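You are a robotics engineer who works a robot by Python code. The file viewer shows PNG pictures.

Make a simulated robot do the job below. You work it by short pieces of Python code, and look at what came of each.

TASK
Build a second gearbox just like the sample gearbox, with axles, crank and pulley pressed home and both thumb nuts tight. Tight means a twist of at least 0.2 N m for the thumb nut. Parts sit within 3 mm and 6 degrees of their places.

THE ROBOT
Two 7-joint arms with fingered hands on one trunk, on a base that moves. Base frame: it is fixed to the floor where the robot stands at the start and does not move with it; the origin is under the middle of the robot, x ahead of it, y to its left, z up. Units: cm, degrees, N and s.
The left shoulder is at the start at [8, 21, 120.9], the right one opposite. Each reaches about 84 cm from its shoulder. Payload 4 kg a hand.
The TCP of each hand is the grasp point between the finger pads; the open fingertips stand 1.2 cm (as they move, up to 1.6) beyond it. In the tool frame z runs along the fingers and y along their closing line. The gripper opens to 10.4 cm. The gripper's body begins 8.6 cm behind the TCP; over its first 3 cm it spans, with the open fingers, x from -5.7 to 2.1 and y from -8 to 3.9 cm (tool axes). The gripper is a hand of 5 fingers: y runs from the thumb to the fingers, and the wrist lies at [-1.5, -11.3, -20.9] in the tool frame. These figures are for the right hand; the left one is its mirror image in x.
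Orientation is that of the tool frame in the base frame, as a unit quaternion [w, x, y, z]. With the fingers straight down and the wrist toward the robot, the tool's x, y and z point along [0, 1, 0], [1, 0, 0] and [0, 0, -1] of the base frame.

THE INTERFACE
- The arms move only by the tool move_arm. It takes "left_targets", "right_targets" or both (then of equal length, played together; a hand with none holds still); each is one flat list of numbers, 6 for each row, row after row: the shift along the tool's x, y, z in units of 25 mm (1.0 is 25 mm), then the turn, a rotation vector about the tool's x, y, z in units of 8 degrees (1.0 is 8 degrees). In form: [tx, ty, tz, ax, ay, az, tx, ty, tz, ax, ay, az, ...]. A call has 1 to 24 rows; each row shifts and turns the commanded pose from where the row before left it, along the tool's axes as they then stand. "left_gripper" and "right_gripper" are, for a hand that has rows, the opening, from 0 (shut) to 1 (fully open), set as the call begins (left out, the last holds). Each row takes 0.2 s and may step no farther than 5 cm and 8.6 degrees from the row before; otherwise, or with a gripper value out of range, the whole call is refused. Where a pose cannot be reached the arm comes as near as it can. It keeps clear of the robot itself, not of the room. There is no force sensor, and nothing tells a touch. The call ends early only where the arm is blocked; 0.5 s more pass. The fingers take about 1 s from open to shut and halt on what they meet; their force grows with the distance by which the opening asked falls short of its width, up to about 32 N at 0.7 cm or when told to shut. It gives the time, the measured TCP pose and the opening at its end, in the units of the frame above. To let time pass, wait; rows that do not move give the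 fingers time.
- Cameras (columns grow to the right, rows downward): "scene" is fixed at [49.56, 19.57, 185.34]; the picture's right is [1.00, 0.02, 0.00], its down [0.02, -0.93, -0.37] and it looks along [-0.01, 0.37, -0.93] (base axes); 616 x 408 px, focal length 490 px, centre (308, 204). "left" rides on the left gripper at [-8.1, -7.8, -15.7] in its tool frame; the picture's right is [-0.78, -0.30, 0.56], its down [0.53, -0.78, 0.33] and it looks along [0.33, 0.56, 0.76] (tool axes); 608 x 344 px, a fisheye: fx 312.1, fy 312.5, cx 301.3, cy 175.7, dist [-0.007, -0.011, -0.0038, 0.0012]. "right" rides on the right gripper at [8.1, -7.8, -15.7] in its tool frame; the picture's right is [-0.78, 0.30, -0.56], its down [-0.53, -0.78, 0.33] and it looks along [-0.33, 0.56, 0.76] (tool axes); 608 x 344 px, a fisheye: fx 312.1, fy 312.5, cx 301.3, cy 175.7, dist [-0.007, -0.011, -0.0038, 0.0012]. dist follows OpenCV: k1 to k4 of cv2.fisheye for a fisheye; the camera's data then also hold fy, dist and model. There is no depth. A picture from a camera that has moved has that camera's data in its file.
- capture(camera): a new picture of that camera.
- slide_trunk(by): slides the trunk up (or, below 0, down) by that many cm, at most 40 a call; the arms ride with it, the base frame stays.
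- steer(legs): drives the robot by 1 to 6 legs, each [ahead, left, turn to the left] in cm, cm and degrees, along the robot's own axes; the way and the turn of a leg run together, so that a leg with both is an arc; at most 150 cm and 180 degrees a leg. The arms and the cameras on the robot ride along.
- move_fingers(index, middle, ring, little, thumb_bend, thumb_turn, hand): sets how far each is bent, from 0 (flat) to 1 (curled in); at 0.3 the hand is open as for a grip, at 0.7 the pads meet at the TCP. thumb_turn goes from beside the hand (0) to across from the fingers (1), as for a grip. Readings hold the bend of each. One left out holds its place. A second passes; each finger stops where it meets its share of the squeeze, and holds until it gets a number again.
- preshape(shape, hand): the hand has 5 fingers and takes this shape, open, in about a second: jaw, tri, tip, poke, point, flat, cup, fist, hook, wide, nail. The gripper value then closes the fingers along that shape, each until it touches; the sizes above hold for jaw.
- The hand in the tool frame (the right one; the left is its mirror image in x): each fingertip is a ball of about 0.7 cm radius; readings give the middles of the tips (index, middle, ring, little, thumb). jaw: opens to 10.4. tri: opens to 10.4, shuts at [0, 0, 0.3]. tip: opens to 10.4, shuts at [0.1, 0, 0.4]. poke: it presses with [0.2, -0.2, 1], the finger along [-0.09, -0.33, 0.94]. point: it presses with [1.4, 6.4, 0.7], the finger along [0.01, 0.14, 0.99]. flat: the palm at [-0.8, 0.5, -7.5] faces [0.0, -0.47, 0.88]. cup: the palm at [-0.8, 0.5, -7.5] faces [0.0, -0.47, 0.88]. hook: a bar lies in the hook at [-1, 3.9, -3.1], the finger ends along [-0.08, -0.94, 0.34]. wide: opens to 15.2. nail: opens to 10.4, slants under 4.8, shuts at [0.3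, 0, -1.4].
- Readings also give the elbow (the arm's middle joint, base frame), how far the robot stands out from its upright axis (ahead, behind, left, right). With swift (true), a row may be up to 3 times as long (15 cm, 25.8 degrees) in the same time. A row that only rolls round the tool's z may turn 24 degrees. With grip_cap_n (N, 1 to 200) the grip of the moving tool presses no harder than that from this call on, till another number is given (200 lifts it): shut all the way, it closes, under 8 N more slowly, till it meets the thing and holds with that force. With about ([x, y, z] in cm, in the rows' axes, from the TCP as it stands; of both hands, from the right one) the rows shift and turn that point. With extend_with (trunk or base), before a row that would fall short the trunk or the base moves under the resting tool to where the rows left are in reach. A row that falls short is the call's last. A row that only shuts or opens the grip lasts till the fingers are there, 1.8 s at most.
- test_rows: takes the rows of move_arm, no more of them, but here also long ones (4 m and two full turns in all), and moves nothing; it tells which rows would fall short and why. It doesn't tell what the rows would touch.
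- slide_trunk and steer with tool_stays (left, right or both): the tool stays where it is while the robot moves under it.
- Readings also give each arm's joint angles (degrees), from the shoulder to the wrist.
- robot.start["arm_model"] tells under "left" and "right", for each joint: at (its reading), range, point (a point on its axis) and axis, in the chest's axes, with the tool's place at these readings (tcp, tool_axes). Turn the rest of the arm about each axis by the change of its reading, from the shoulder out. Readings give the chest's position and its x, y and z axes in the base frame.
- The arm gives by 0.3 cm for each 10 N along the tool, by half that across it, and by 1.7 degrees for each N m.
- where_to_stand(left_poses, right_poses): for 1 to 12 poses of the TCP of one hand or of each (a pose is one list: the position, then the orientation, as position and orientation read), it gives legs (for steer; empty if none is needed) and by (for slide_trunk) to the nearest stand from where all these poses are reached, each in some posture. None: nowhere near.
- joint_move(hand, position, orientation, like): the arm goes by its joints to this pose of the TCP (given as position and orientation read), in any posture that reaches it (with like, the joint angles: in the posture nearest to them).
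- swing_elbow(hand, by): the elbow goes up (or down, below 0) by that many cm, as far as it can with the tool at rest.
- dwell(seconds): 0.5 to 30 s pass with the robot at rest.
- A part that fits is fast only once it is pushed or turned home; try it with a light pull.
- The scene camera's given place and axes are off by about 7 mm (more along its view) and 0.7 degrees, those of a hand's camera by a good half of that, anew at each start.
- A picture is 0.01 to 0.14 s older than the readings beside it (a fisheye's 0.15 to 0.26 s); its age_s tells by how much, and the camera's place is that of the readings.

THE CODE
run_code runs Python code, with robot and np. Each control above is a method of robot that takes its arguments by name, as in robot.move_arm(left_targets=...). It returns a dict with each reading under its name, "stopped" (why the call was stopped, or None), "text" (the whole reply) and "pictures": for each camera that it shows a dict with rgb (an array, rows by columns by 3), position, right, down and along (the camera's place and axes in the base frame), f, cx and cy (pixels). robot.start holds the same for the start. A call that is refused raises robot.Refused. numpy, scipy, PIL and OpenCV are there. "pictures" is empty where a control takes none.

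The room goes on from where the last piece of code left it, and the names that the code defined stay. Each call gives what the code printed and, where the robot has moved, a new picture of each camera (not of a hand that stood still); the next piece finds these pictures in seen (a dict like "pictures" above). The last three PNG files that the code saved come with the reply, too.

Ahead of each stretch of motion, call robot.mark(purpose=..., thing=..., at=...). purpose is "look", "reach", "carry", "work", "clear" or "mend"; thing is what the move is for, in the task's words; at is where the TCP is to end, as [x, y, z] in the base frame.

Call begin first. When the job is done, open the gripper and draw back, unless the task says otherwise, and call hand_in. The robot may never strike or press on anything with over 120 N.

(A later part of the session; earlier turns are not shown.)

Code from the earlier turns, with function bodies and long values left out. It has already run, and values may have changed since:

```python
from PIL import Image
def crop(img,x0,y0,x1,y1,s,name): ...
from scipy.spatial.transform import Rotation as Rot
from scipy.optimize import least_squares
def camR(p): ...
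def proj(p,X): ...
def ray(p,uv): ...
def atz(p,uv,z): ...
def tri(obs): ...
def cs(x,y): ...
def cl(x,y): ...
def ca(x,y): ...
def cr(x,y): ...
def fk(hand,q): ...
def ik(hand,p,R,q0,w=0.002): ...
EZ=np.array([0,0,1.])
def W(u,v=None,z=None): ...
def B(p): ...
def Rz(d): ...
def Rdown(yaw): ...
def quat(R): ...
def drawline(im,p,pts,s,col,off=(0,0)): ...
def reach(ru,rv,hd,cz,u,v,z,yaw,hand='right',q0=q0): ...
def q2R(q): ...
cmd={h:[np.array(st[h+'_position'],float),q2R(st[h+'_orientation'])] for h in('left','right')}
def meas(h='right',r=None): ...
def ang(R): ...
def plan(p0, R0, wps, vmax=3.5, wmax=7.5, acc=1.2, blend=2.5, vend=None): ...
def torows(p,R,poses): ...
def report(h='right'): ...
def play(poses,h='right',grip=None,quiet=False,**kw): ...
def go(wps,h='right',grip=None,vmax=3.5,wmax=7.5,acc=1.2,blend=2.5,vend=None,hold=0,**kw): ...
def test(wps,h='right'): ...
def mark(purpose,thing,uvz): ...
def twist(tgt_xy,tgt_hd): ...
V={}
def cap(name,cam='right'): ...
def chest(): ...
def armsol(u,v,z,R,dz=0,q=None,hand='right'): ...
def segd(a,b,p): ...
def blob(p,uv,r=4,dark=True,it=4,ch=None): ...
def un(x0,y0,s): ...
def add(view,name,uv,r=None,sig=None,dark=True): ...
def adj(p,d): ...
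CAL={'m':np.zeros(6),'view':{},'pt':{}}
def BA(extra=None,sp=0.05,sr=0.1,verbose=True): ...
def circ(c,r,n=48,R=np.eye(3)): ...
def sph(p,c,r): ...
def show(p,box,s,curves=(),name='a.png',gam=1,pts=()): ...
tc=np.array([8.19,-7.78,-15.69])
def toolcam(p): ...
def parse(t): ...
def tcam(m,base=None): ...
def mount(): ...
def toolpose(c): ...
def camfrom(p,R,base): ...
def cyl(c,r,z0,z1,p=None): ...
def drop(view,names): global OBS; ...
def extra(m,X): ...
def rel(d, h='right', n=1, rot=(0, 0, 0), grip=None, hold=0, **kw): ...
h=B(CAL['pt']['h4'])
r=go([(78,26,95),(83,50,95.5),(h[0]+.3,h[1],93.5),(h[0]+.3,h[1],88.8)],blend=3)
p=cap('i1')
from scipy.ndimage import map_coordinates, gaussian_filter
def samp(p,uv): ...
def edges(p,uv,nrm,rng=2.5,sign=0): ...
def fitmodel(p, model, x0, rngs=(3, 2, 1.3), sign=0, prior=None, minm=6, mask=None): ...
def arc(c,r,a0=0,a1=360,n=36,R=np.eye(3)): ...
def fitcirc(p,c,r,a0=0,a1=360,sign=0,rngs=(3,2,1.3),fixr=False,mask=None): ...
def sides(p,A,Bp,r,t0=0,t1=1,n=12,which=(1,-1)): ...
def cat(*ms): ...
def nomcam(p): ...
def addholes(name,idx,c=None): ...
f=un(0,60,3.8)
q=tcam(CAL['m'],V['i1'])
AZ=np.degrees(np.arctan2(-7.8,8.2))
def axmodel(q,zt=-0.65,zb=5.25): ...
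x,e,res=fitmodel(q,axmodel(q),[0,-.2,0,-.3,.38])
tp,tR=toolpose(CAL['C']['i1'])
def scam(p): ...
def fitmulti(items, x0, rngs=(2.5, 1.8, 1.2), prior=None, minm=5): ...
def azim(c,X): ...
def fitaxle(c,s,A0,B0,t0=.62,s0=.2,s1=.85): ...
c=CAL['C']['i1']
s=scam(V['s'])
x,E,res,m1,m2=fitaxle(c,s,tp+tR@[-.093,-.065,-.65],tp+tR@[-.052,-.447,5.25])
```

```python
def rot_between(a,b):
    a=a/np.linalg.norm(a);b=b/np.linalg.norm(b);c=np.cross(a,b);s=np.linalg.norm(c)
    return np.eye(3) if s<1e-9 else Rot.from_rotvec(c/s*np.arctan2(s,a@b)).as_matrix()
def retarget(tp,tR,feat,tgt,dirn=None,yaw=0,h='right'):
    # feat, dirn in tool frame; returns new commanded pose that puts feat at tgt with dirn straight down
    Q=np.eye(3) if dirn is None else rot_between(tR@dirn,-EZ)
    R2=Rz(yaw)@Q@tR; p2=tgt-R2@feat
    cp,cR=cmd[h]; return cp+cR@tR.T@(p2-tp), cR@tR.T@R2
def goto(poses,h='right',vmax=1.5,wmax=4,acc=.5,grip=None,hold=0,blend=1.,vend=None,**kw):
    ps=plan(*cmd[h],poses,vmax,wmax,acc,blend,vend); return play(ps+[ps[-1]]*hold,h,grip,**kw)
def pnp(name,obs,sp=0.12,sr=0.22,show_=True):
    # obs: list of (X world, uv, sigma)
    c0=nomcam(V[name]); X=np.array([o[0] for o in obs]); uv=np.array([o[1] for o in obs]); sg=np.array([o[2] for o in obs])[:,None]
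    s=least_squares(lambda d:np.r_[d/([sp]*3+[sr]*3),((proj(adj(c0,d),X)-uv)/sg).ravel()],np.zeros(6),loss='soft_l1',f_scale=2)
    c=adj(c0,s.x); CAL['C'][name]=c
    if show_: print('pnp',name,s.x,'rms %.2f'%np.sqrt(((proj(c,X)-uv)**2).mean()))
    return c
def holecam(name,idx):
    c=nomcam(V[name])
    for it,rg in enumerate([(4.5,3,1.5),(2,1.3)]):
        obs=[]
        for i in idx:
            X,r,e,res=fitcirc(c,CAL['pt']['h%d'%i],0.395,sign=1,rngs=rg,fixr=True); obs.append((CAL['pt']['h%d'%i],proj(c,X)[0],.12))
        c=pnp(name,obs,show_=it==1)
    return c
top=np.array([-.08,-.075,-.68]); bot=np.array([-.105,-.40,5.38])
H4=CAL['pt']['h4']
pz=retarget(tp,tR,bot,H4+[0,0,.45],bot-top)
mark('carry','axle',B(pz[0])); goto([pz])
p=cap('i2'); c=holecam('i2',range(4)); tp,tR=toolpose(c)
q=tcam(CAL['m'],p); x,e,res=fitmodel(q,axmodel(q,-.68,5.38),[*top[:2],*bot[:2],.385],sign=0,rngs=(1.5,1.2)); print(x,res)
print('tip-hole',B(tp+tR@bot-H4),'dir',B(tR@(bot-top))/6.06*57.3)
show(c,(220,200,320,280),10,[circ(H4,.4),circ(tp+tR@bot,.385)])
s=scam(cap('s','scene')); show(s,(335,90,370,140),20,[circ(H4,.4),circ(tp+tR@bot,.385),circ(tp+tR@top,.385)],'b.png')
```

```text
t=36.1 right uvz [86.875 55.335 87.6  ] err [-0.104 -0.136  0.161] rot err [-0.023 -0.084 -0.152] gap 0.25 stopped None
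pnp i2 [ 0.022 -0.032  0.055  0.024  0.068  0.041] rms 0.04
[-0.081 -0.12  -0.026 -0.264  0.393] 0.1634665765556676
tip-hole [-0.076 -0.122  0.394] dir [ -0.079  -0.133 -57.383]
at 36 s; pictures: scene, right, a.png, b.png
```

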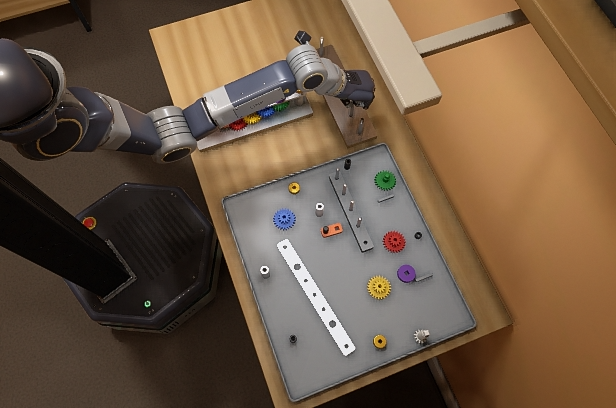

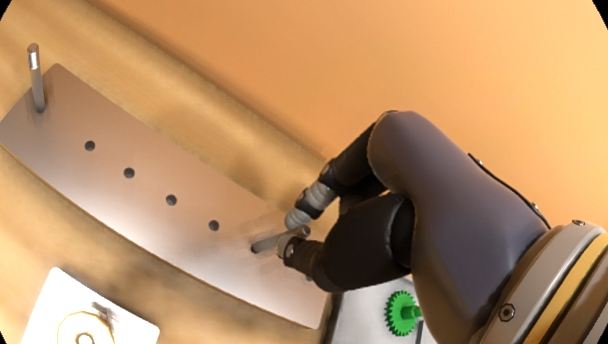

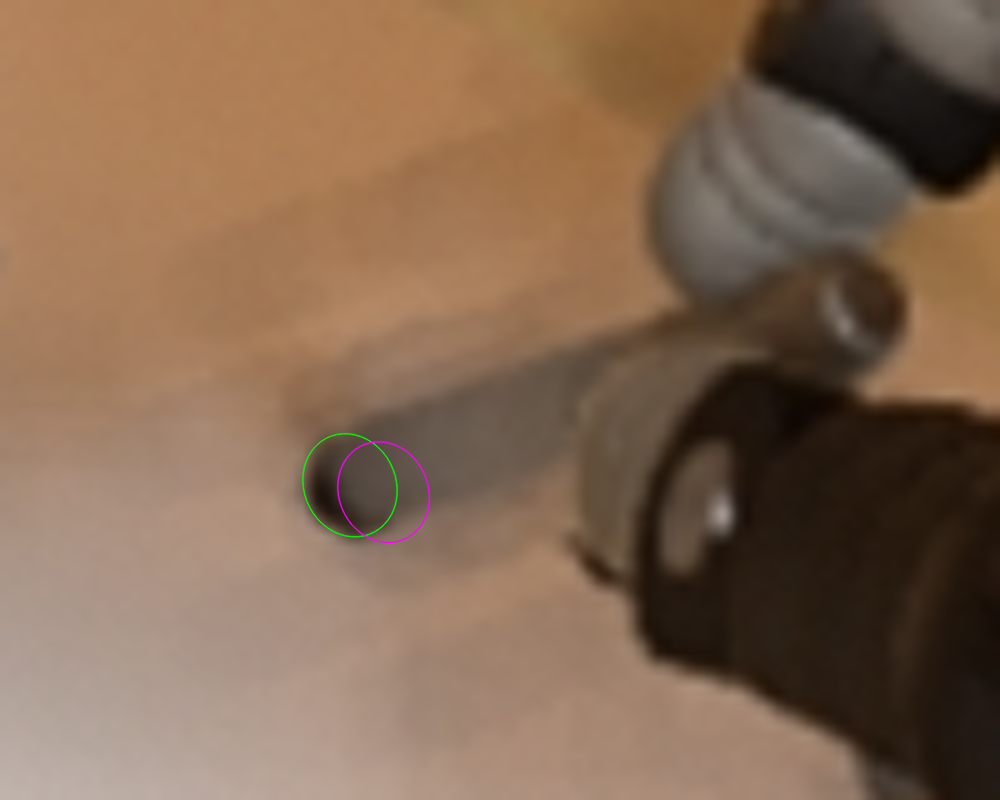

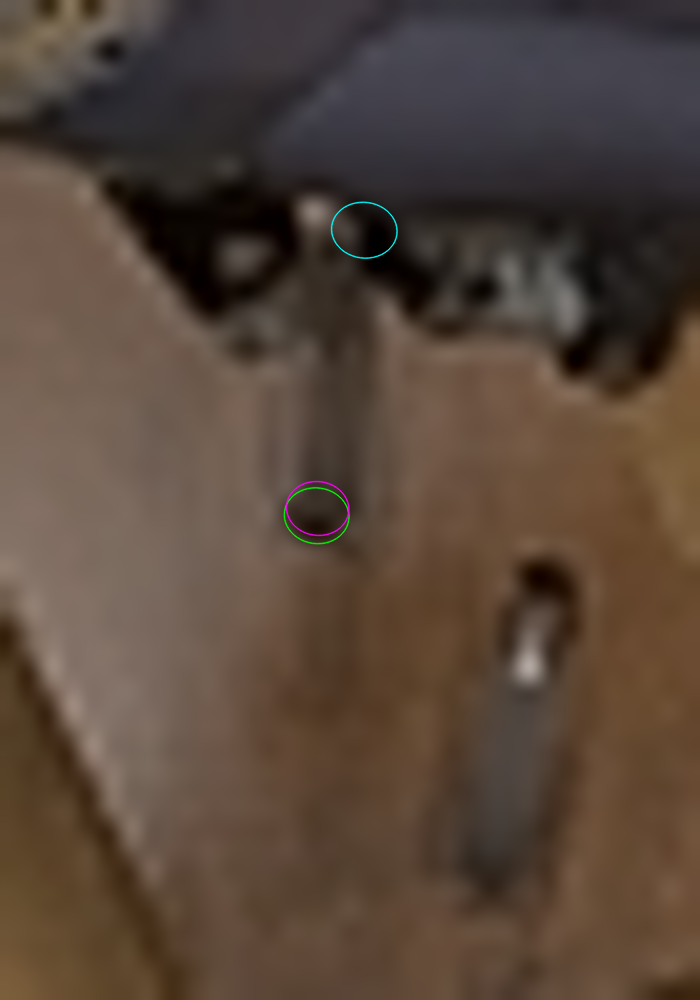

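```python
def axtop(p,x0,zt=-.68):
    q=tcam(CAL['m'],p)
    x,e,res=fitmodel(q,lambda x:arc([x[0],x[1],zt],.385,AZ+180-80,AZ+180+90,14),x0[:2],rngs=(3,2,1.2))
    return np.array([x[0],x[1],zt]),proj(q,[x[0],x[1],zt])[0]
top=np.array([-.081,-.12,-.68]); d=B(H4-(tp+tR@top)); print(d)
def wmove(d,n=1,h='right',grip=None,hold=0,**kw):
    p,R=cmd[h]; d=W(*d); ps=[(p+d*(i+1)/n,R) for i in range(n)]
    return play(ps+[ps[-1]]*hold,h,grip,**kw)
mark('work','axle',B(cmd['right'][0])+[d[0],d[1],-.6])
r=wmove((d[0],d[1],-.6),3); print(r['right_fingertips'][0],r['right_fingertips'][4])
p=cap('i3'); c=holecam('i3',range(4)); tp,tR=toolpose(c)
t2,uv=axtop(p,top); print(t2,uv,'top-hole',B(tp+tR@t2-H4),'tool',B(tp))
show(c,(220,200,320,280),10,[circ(H4,.4),circ(tp+tR@t2,.385)])
```

```text
[ 0.113  0.108 -6.461]
t=37.2 right uvz [87.063 55.615 87.06 ] err [-0.028  0.035  0.221] rot err [ 0.201 -0.21  -0.147] gap 0.26 stopped None
[0.11, 0.69, 0.42] [-0.01, -1.0, 0.17]
pnp i3 [ 0.003  0.077  0.174 -0.125  0.167 -0.052] rms 0.04
[-0.09  0.01 -0.68] [305.216 228.683] top-hole [ 0.198 -0.06   6.055] tool [87.155 55.402 87.143]
at 37 s; pictures: scene, right, a.png
```

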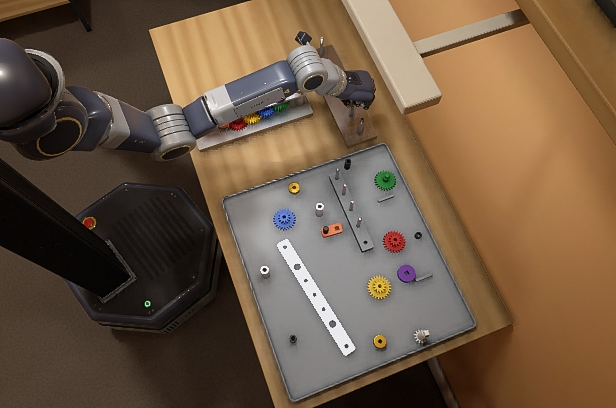

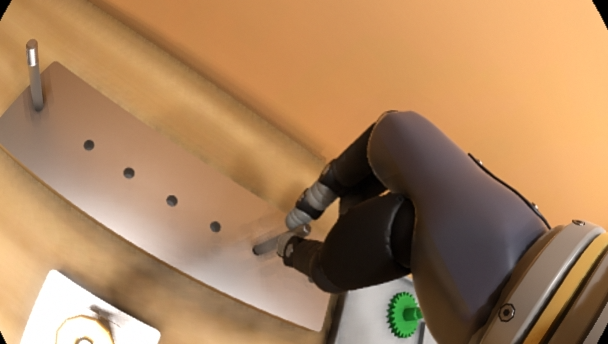

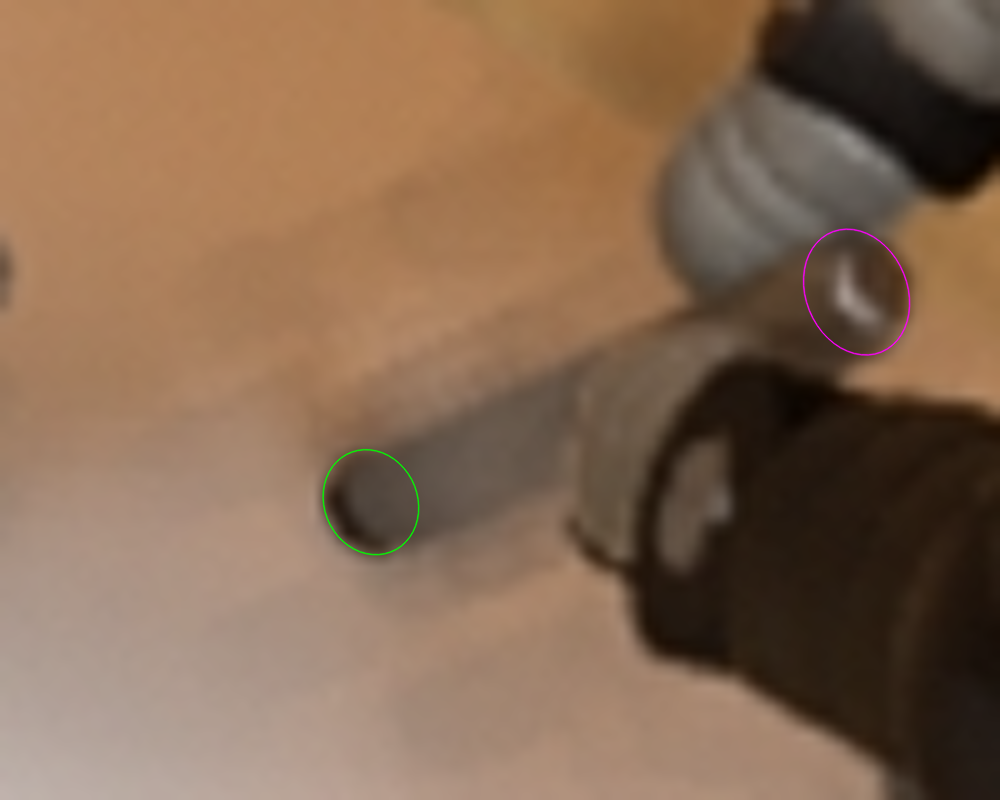

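```python
mark('work','axle',B(cmd['right'][0])+[-.1,0,-.8])
r=wmove((-.12,0.02,-.8),4,grip=0,grip_cap_n=28); print(r['right_fingertips'][0],r['right_fingertips'][4])
p=cap('i4'); c=holecam('i4',range(4)); tp,tR=toolpose(c)
t2,uv=axtop(p,t2); print(t2,uv,'top-hole',B(tp+tR@t2-H4),'tool',B(tp))
show(c,(220,200,320,280),10,[circ(H4,.4),circ(tp+tR@t2,.385)])
```

```text
t=38.5 right uvz [87.028 55.446 86.11 ] err [ 0.056 -0.154  0.071] rot err [ 0.041 -0.179 -0.151] gap 0.06 stopped None
[0.61, -1.71, -0.57] [-0.55, 0.81, -0.6]
pnp i4 [-0.032  0.058  0.148 -0.047  0.035 -0.056] rms 0.03
[-0.002 -0.042 -0.68 ] [303.805 228.743] top-hole [0.11  0.061 5.002] tool [87.116 55.435 86.093]
at 38 s; pictures: scene, right, a.png
```

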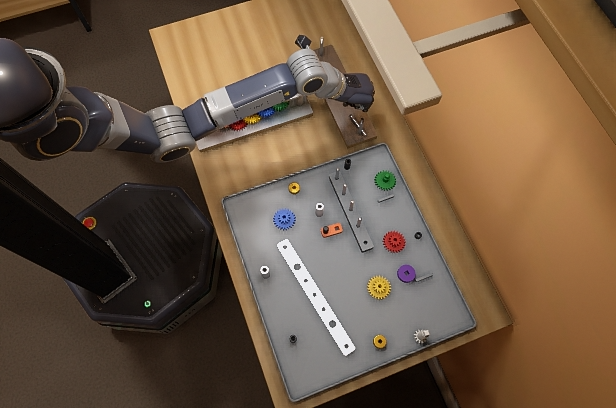

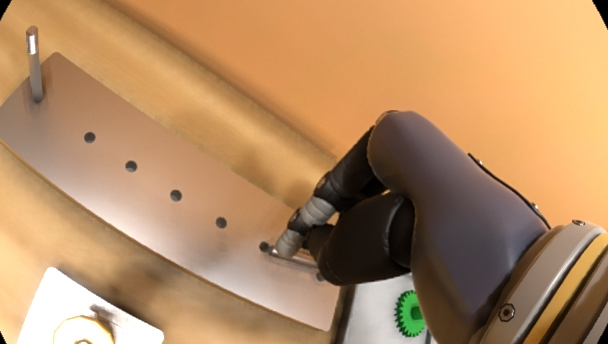

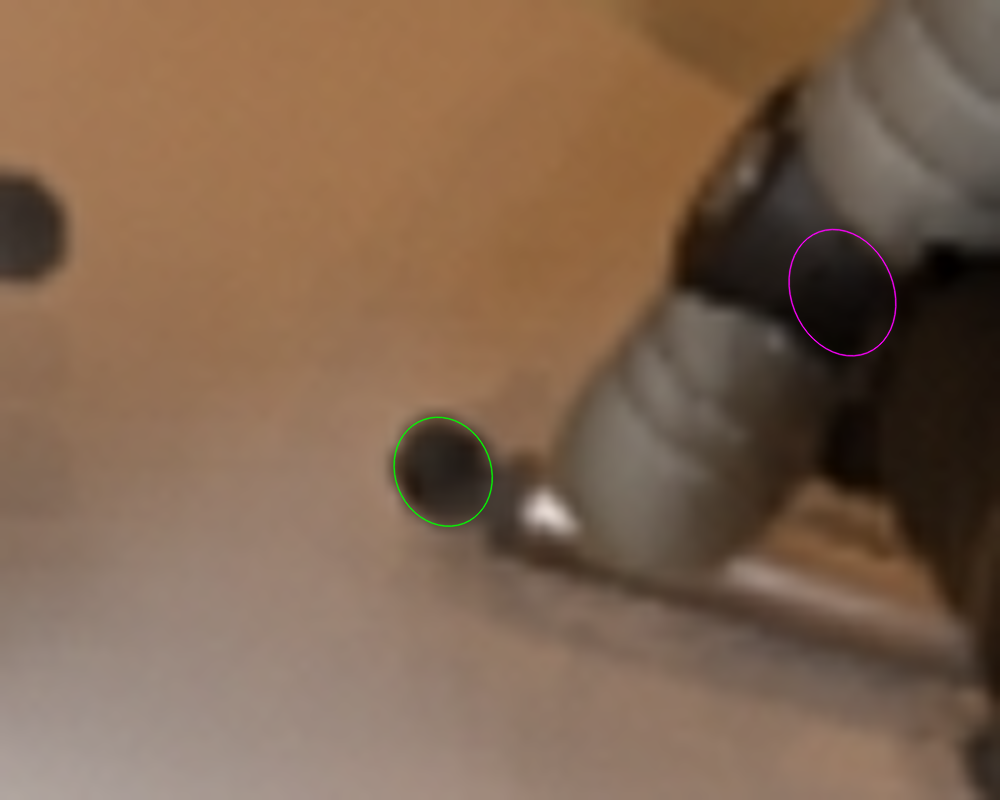

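```python
mark('mend','axle',(86,52,92))
r=wmove((0,0,0),1,grip=0.25,grip_cap_n=10,quiet=True)
r=go([(86,52,92,0)],vmax=2,acc=.7)
print(r['right_fingertips'])
p=cap('m1'); c=holecam('m1',range(5))
show(c,(170,170,320,300),8,[circ(H4,.4)])
s=scam(cap('s','scene')); show(s,(335,100,385,150),18,[circ(H4,.4)],'b.png')
```

```text
t=41.4 right uvz [86.174 51.919 92.04 ] err [ 0.174 -0.081  0.04 ] rot err [ 0.159 -0.031 -0.143] gap 2.46 stopped None
[[-0.03, 1.98, 0.39], [-0.91, -0.4, -4.69], [-2.58, -0.66, -5.55], [-3.58, -0.78, -6.24], [0.01, -2.16, 0.31]]
pnp m1 [-0.     0.015  0.139 -0.008  0.085 -0.013] rms 0.06
at 41 s; pictures: scene, right, a.png, b.png
```

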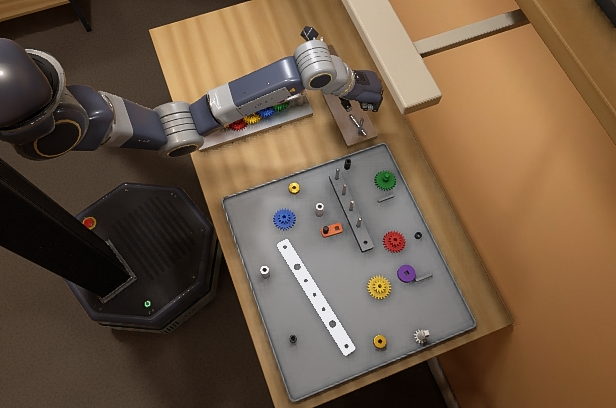

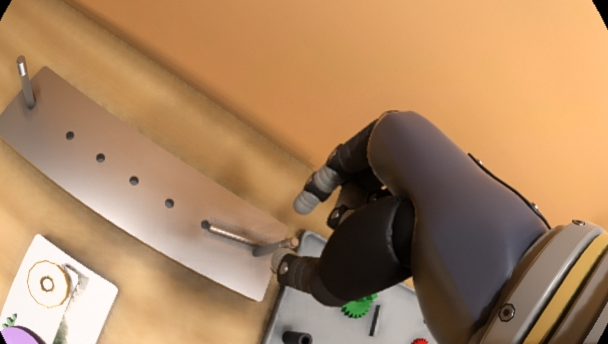

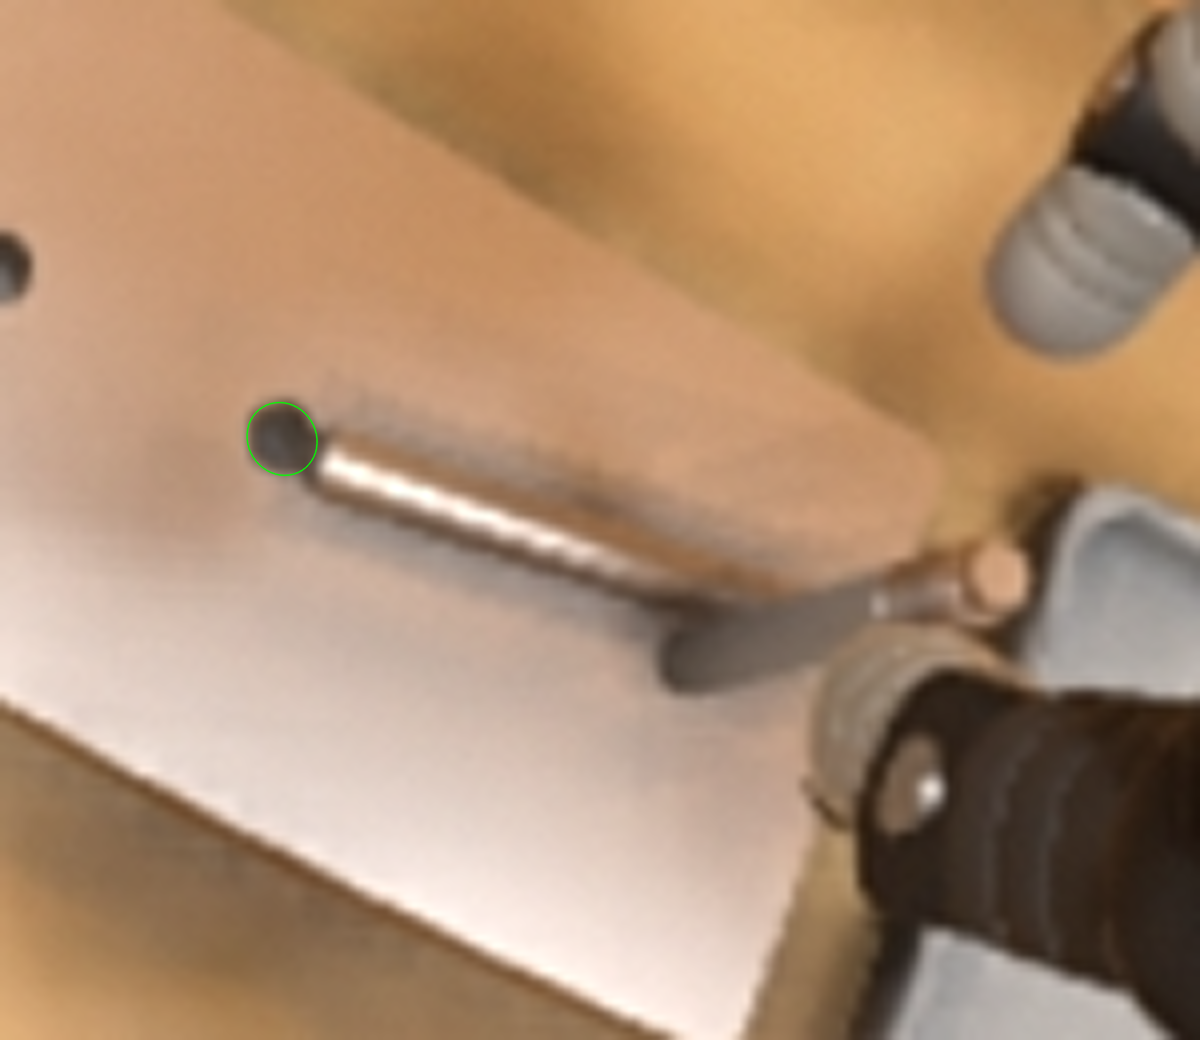

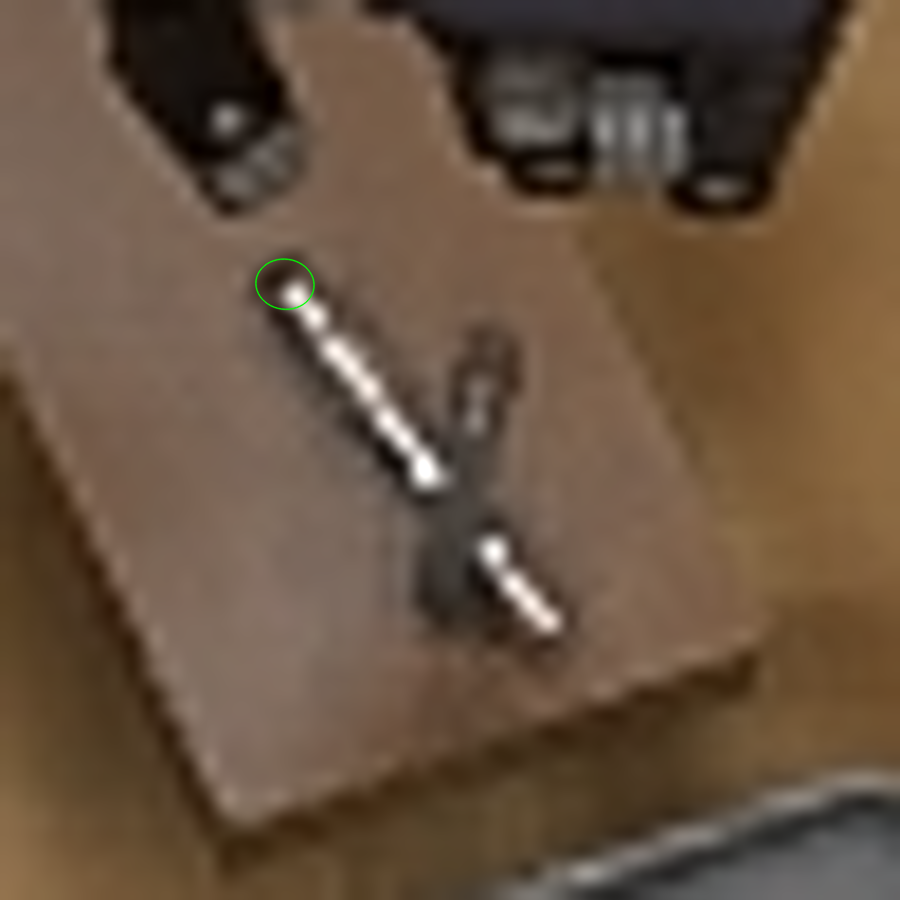

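```python
zc=H4[2]+.39
f=un(335,100,18); print([B(atz(s,f(*a),zc+.3)) for a in [(286,281),(557,633)]])
f=un(170,170,8); print([B(atz(c,f(*a),zc)) for a in [(318,458),(600,550),(700,585)]], B(atz(c,f(997,577),88.25)),B(atz(c,f(692,660),H4[2])),B(H4))
ims=[show(V[n],(235,222,315,268),12,name=None,gam=.8) for n in ('i1','i2','i3')]
Image.fromarray(np.vstack(ims)).save('a.png')
ims=[show(V['m1'],(195,210,275,256),12,name=None,gam=.7),show(V['i4'],(250,232,330,278),12,name=None,gam=.7)]
Image.fromarray(np.vstack(ims)).save('b.png')
```

```text
[array([86.74 , 55.031, 82.458]), array([88.023, 48.697, 82.458])]
[array([86.818, 54.991, 82.158]), array([87.52 , 51.679, 82.158]), array([87.741, 50.428, 82.158])] [86.997 50.013 88.25 ] [87.033 50.032 81.768] [86.929 55.372 81.768]
at 41 s; pictures: a.png, b.png
```

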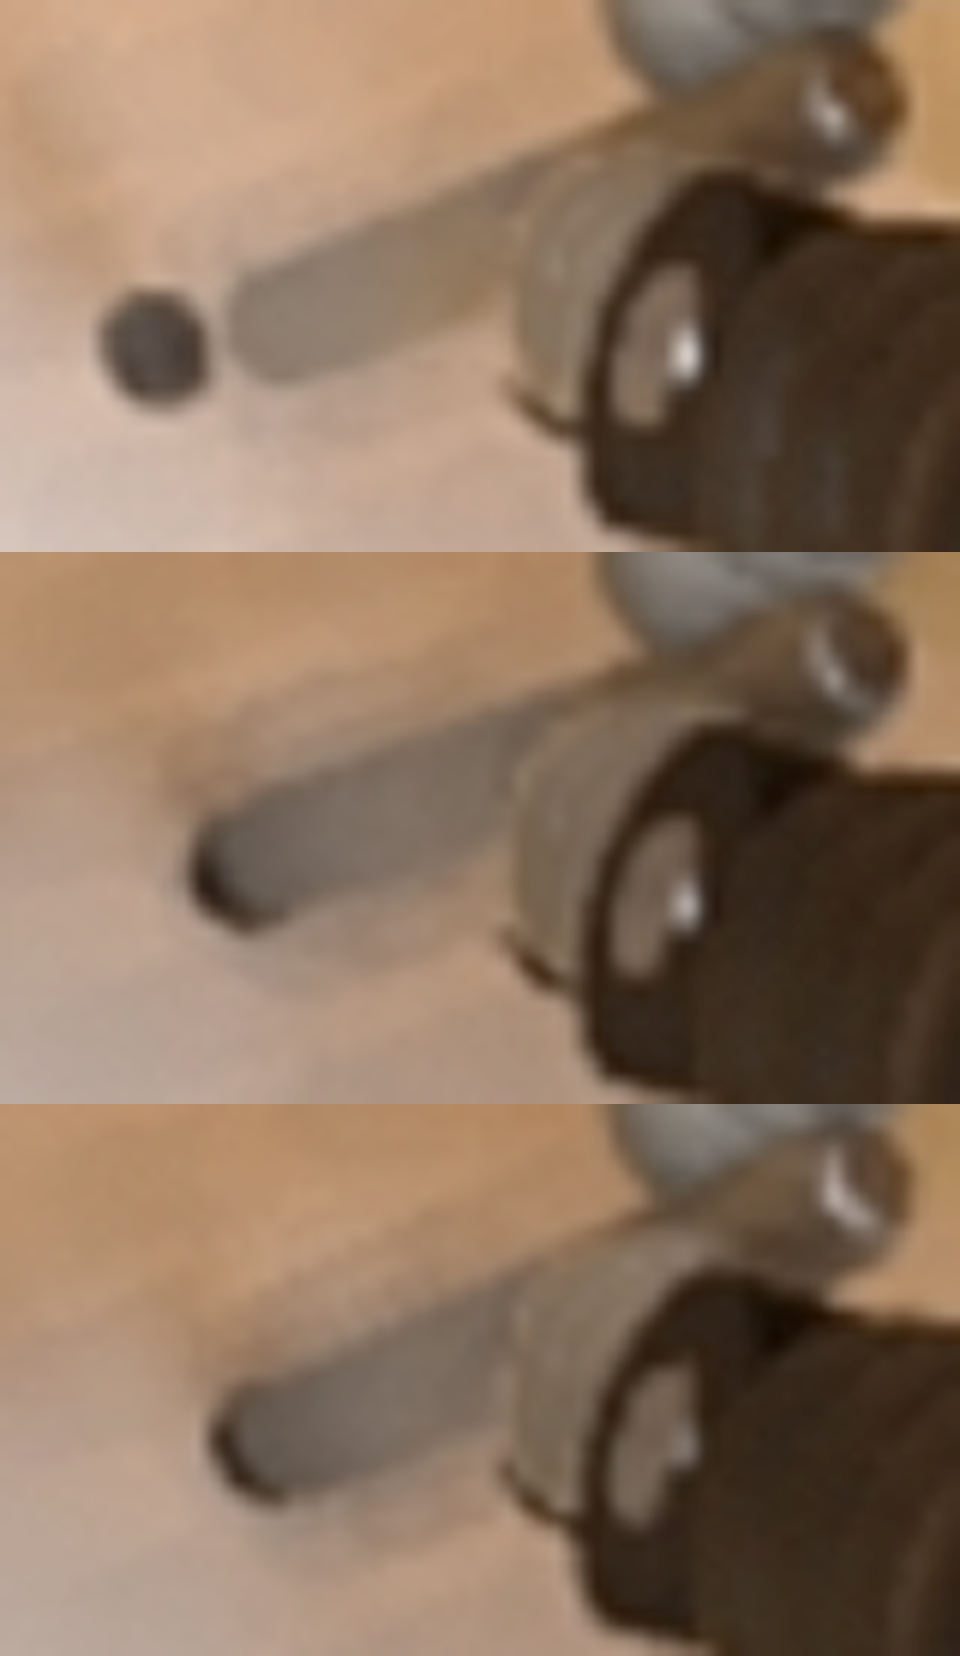

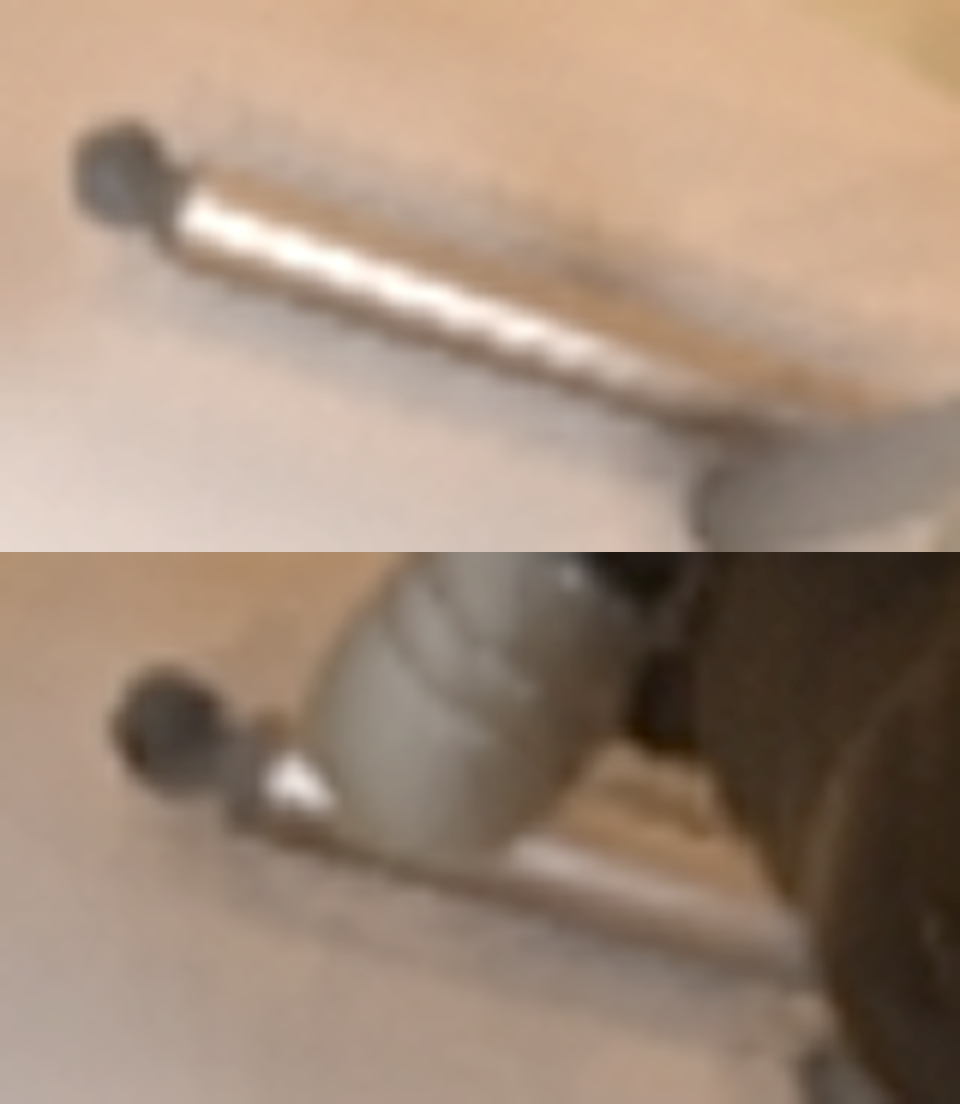

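```python
def fitcyl(c,T,r,zb,zt=None,rb=None):
    az=azim(c,T)
    xt,rt,e1,res=fitcirc(c,T,r,az+90,az+270)
    m=lambda x: arc([xt[0],xt[1],x[0]],rt if rb is None else rb,az-75,az+75,20)
    x,e2,res2=fitmodel(c,m,[zb],rngs=(4,2,1.2))
    return xt,rt,x[0],np.vstack([e1,e2])
c=CAL['C']['g1']
E=[]
for n,r_ in (('spL',.7),('post1',.95)):
    xt,rt,zb,e=fitcyl(c,CAL['pt'][n],r_,80.6); E+=list(e); print(n,B(xt),rt,zb, fitcirc(c,CAL['pt'][n],.45)[1])
for n in ('w4','w3'):
    xt,rt,zb,e=fitcyl(CAL['C'][n],CAL['pt']['spL'],.7,80.6); print(n,B(xt),rt,zb)
for n in ('a0','a1','a2','a3'):
    T=CAL['pt'][n]; az=azim(c,T)
    x,e,res=fitmodel(c,lambda x:arc([T[0],T[1],x[0]],x[1],az+90,az+270,16),[T[2]-.1,.39],rngs=(2,1.2)); E+=list(e); print(n,T[2],x)
show(c,(40,30,260,280),5,pts=E)
ims=[show(V['g1'],(int(u)-16,int(v)-12,int(u)+16,int(v)+20),12,name=None) for u,v in [proj(c,CAL['pt'][n])[0] for n in ('a0','a1','a2')]]
ims2=[show(V['g1'],(int(u)-16,int(v)-16,int(u)+16,int(v)+16),12,name=None) for u,v in [proj(c,CAL['pt'][n])[0] for n in ('r0','r1','r2')]]
c1=CAL['C']['i2']
ims3=[show(V['i2'],(int(u)-16,int(v)-16,int(u)+16,int(v)+16),12,name=None,gam=.6) for u,v in [proj(c1,CAL['pt'][n])[0] for n in ('h0','h1','h2')]]
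Image.fromarray(np.vstack([np.hstack(ims),np.hstack(ims2),np.hstack(ims3)])).save('b.png')
```

```text
spL [80.733 43.235 83.421] 0.9288894884080073 80.96400516111395 0.4130489402110604
post1 [70.339 34.563 84.911] 0.8573836966550927 80.32300320195345 0.45610786575791284
w4 [80.911 43.225 83.421] 0.7438158344523832 80.56995646722997
w3 [80.911 43.225 83.421] 0.7323777038760948 80.53298812226254
a0 86.852428175459 [86.848  0.234]
a1 86.8524709460853 [86.749  0.384]
a2 86.85246592046546 [86.716  0.386]
a3 86.85249842207296 [86.759  0.39 ]
at 41 s; pictures: a.png, b.png
```

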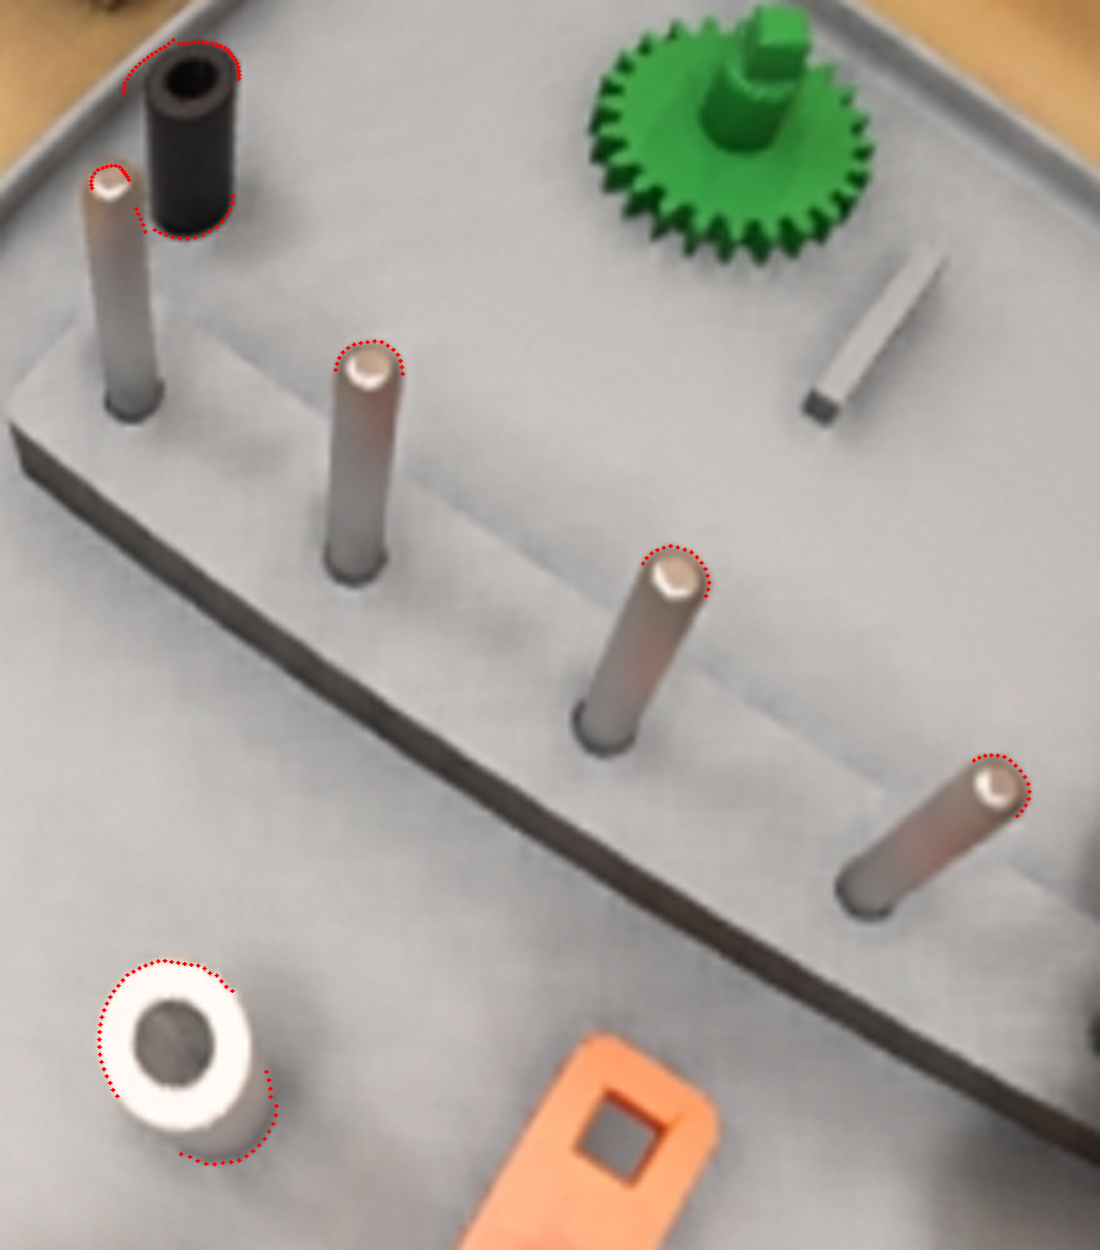

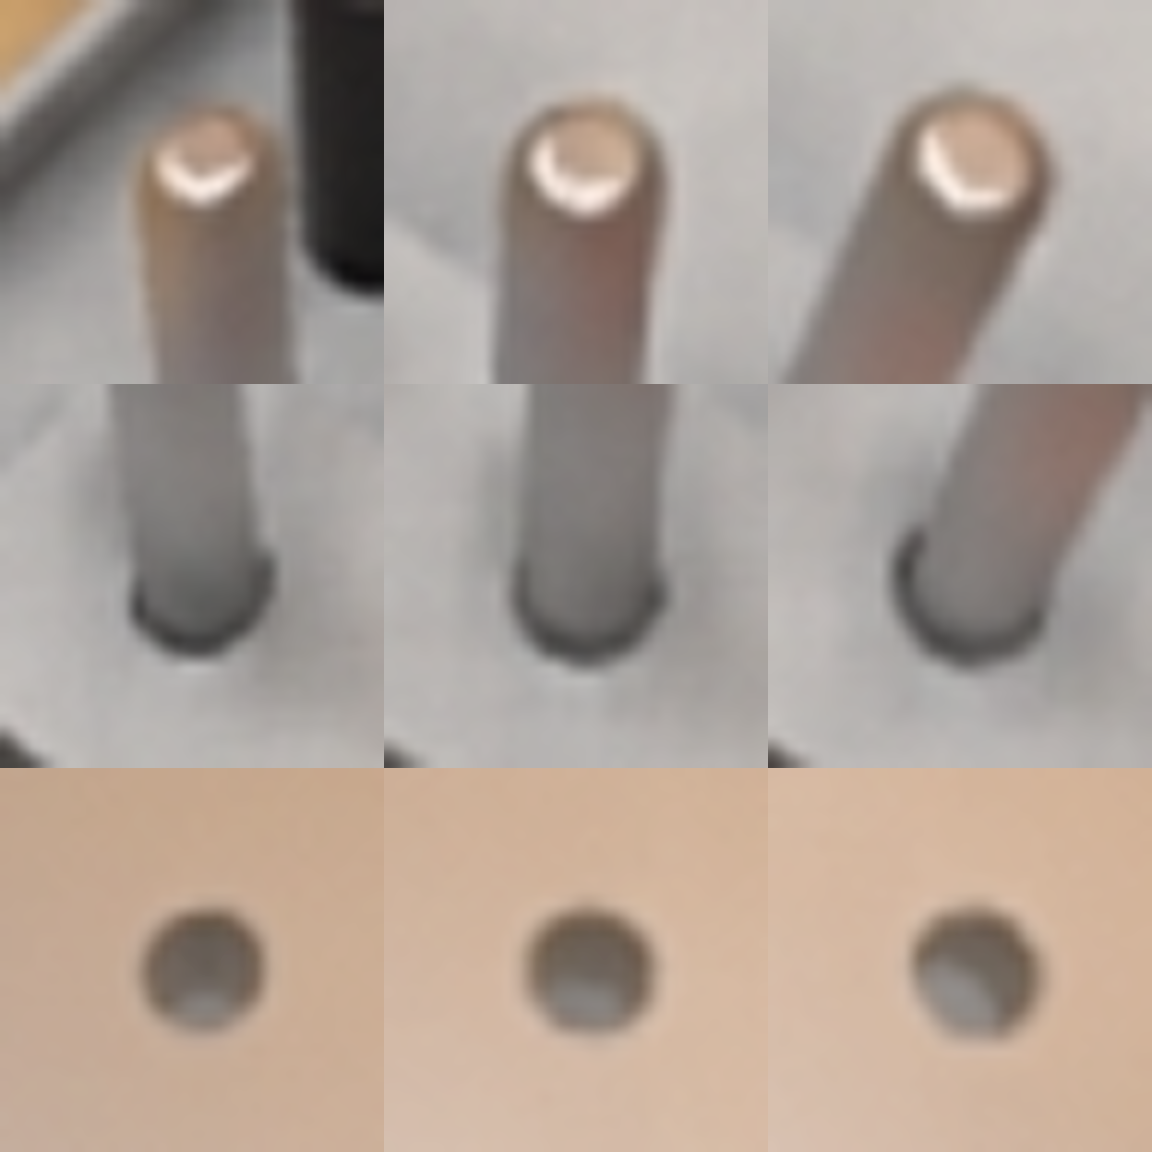

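```python
def Rlean(yaw,lean,pitch=0): return Rdown(yaw)@Rot.from_euler('y',-lean,degrees=True).as_matrix()@Rot.from_euler('x',pitch,degrees=True).as_matrix()
SAMP=[np.array(x,float) for x in [(51.3,63.4,88.7),(56.7,60.5,90.5),(56.7,63.4,88),(71.1,63.4,88.5),(76.4,63.5,88.7),(64,63.4,87)]]
def clear(u,v,z,R,q=None):
    q,e,pts=armsol(u,v,z,R,0,q); t=np.array([u,v,z])
    camc=t+B(R@(tc+np.array([.4,-.7,-.9]))); hb=t+B(R@[-1,-5,-13])
    d=min(min(segd(pts[3],pts[5],o),segd(pts[1],pts[3],o)) for o in SAMP)
    print('e%.2f'%e,'q',np.round(q),'el',np.round(pts[3]),'wr',np.round(pts[5]),'arm-sample %.1f'%d,'cam',np.round(camc,1),'handbase',np.round(hb,1))
    return q
for l in (25,30,35): clear(87,53.8,82.7,Rlean(11.5,l))
for y in (-30,-45,-60): clear(77.2,24,86.3,Rlean(y,-60))
test([(87,53.8,86,Rlean(11.5,30)),(87,53.8,82.7,Rlean(11.5,30)),(87,54.5,94,Rlean(11.5,30)),(80,38,95,Rlean(-15,-15)),(77.2,24,90,Rlean(-45,-60)),(77.2,24,86,Rlean(-45,-60))])
c=CAL['C']['m1']; A0=W(86.82,55.0,zc);B0=W(88.05,48.8,zc)
m1=lambda x: sides(c,np.r_[x[:2],zc],np.r_[x[2:4],zc],.39,.05,.62,16)
x,e,res=fitmodel(c,m1,np.r_[A0[:2],B0[:2]],rngs=(1.5,1.2),prior=lambda x:(x-np.r_[A0[:2],B0[:2]])/.5)
LA,LB=np.r_[x[:2],zc],np.r_[x[2:4],zc]; print(B(LA),B(LB),res)
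show(c,(195,210,275,256),12,[np.array([LA,LB])],pts=e)
```

```text
e0.00 q [ -5.  34.  15.  55. -34. -52.   1.] el [ 45.  53. 101.] wr [ 74.  59. 102.] arm-sample 12.2 cam [75.7 66.6 94.1] handbase [81.2 57.3 94.9]
e0.00 q [ -6.  34.  13.  54. -40. -53.   6.] el [ 45.  53. 101.] wr [ 74.  61. 102.] arm-sample 11.6 cam [75.6 67.5 92.8] handbase [81.  58.3 94.5]
e0.00 q [ -6.  35.   9.  51. -46. -54.  10.] el [ 45.  53. 101.] wr [ 74.  62. 101.] arm-sample 11.0 cam [75.4 68.3 91.4] handbase [80.8 59.3 93.9]
e0.00 q [ 42.  37.  62.  51.  34. -81. -33.] el [ 48.  41. 102.] wr [58. 13. 95.] arm-sample 24.5 cam [ 64.8  19.5 102. ] handbase [67.  16.3 91.9]
e0.00 q [ 27.  27.  67.  66.  44. -67. -22.] el [ 44.  46. 100.] wr [56. 19. 95.] arm-sample 21.0 cam [ 64.1  22.9 102. ] handbase [65.4 19.2 91.9]
e0.00 q [ 13.  14.  61.  76.  51. -43.  -4.] el [37. 48. 97.] wr [55. 24. 95.] arm-sample 22.4 cam [ 64.2  26.3 102. ] handbase [64.5 22.5 91.9]
every row is in reach
right fingertips at the last pose, as now bent (base frame): [[64.6, 50.6, 85.8], [60.5, 47.0, 87.5], [59.6, 45.8, 86.6], [59.1, 44.8, 85.9], [60.8, 52.1, 85.8]]
[86.818 54.991 82.158] [88.025 48.791 82.158] 0.3005632057230491
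at 41 s; pictures: scene, a.png
```

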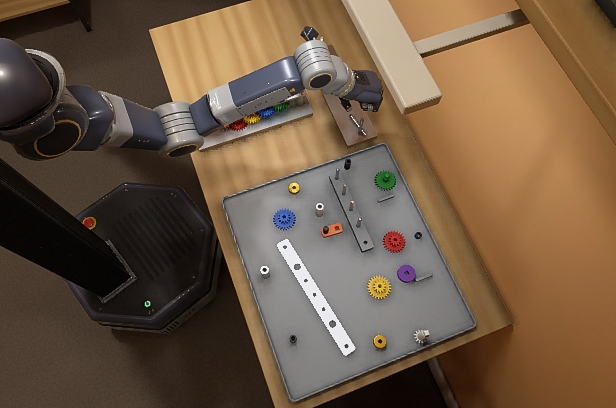

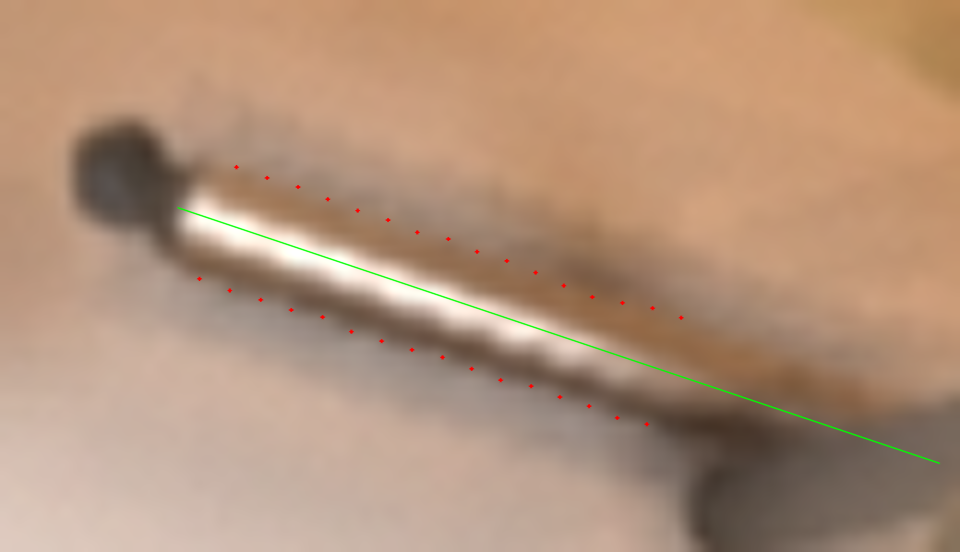

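```python
PIN=np.array([0.03,-0.12,0.35])   # pinch centre in the tool frame (tip shape)
def truepose(name): return toolpose(CAL['C'][name])
def totrue(tp,tR,p2,R2,h='right'):
    cp,cR=cmd[h]; return cp+cR@tR.T@(p2-tp), cR@tR.T@R2
dL=(LB-LA)/np.linalg.norm(LB-LA); G=LA+1.2*dL; G[2]=H4[2]+.72
Rg=Rlean(11.0,32); tp,tR=truepose('m1')
p1=totrue(tp,tR,G+[0,0,7]-Rg@PIN,Rg); p2=totrue(tp,tR,G+[0,0,1.2]-Rg@PIN,Rg)
mark('mend','axle',B(p2[0])); r=goto([p1,p2],vmax=2.2,wmax=7,acc=.7,grip=0.2)
print(r['right_fingertips'],B(r['right_elbow']))
p=cap('m2'); c=holecam('m2',range(5)); tp,tR=toolpose(c)
T=[tp+tR@np.array(p['tips'][i]) for i in (0,4)]; print([B(t) for t in T],B(G))
show(c,(200,150,380,300),6.5,[np.array([LA,LB]),sph(c,T[0],.7),sph(c,T[1],.7),circ(H4,.4)])
```

```text
t=44.1 right uvz [87.049 54.003 84.28 ] err [ 0.101 -0.106  0.142] rot err [ 0.269  0.051 -0.309] gap 1.84 stopped None
[[0.03, 1.67, 0.45], [-0.91, -0.4, -4.69], [-2.54, -0.68, -5.58], [-3.58, -0.78, -6.24], [-0.02, -1.76, 0.34]] [ 44.95   53.033 101.04 ]
pnp m2 [ 0.163  0.376  0.048  0.923 -0.332  0.201] rms 0.46
[array([88.645, 54.02 , 83.925]), array([85.282, 53.345, 84.038])] [87.047 53.813 82.488]
at 44 s; pictures: scene, right, a.png
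```

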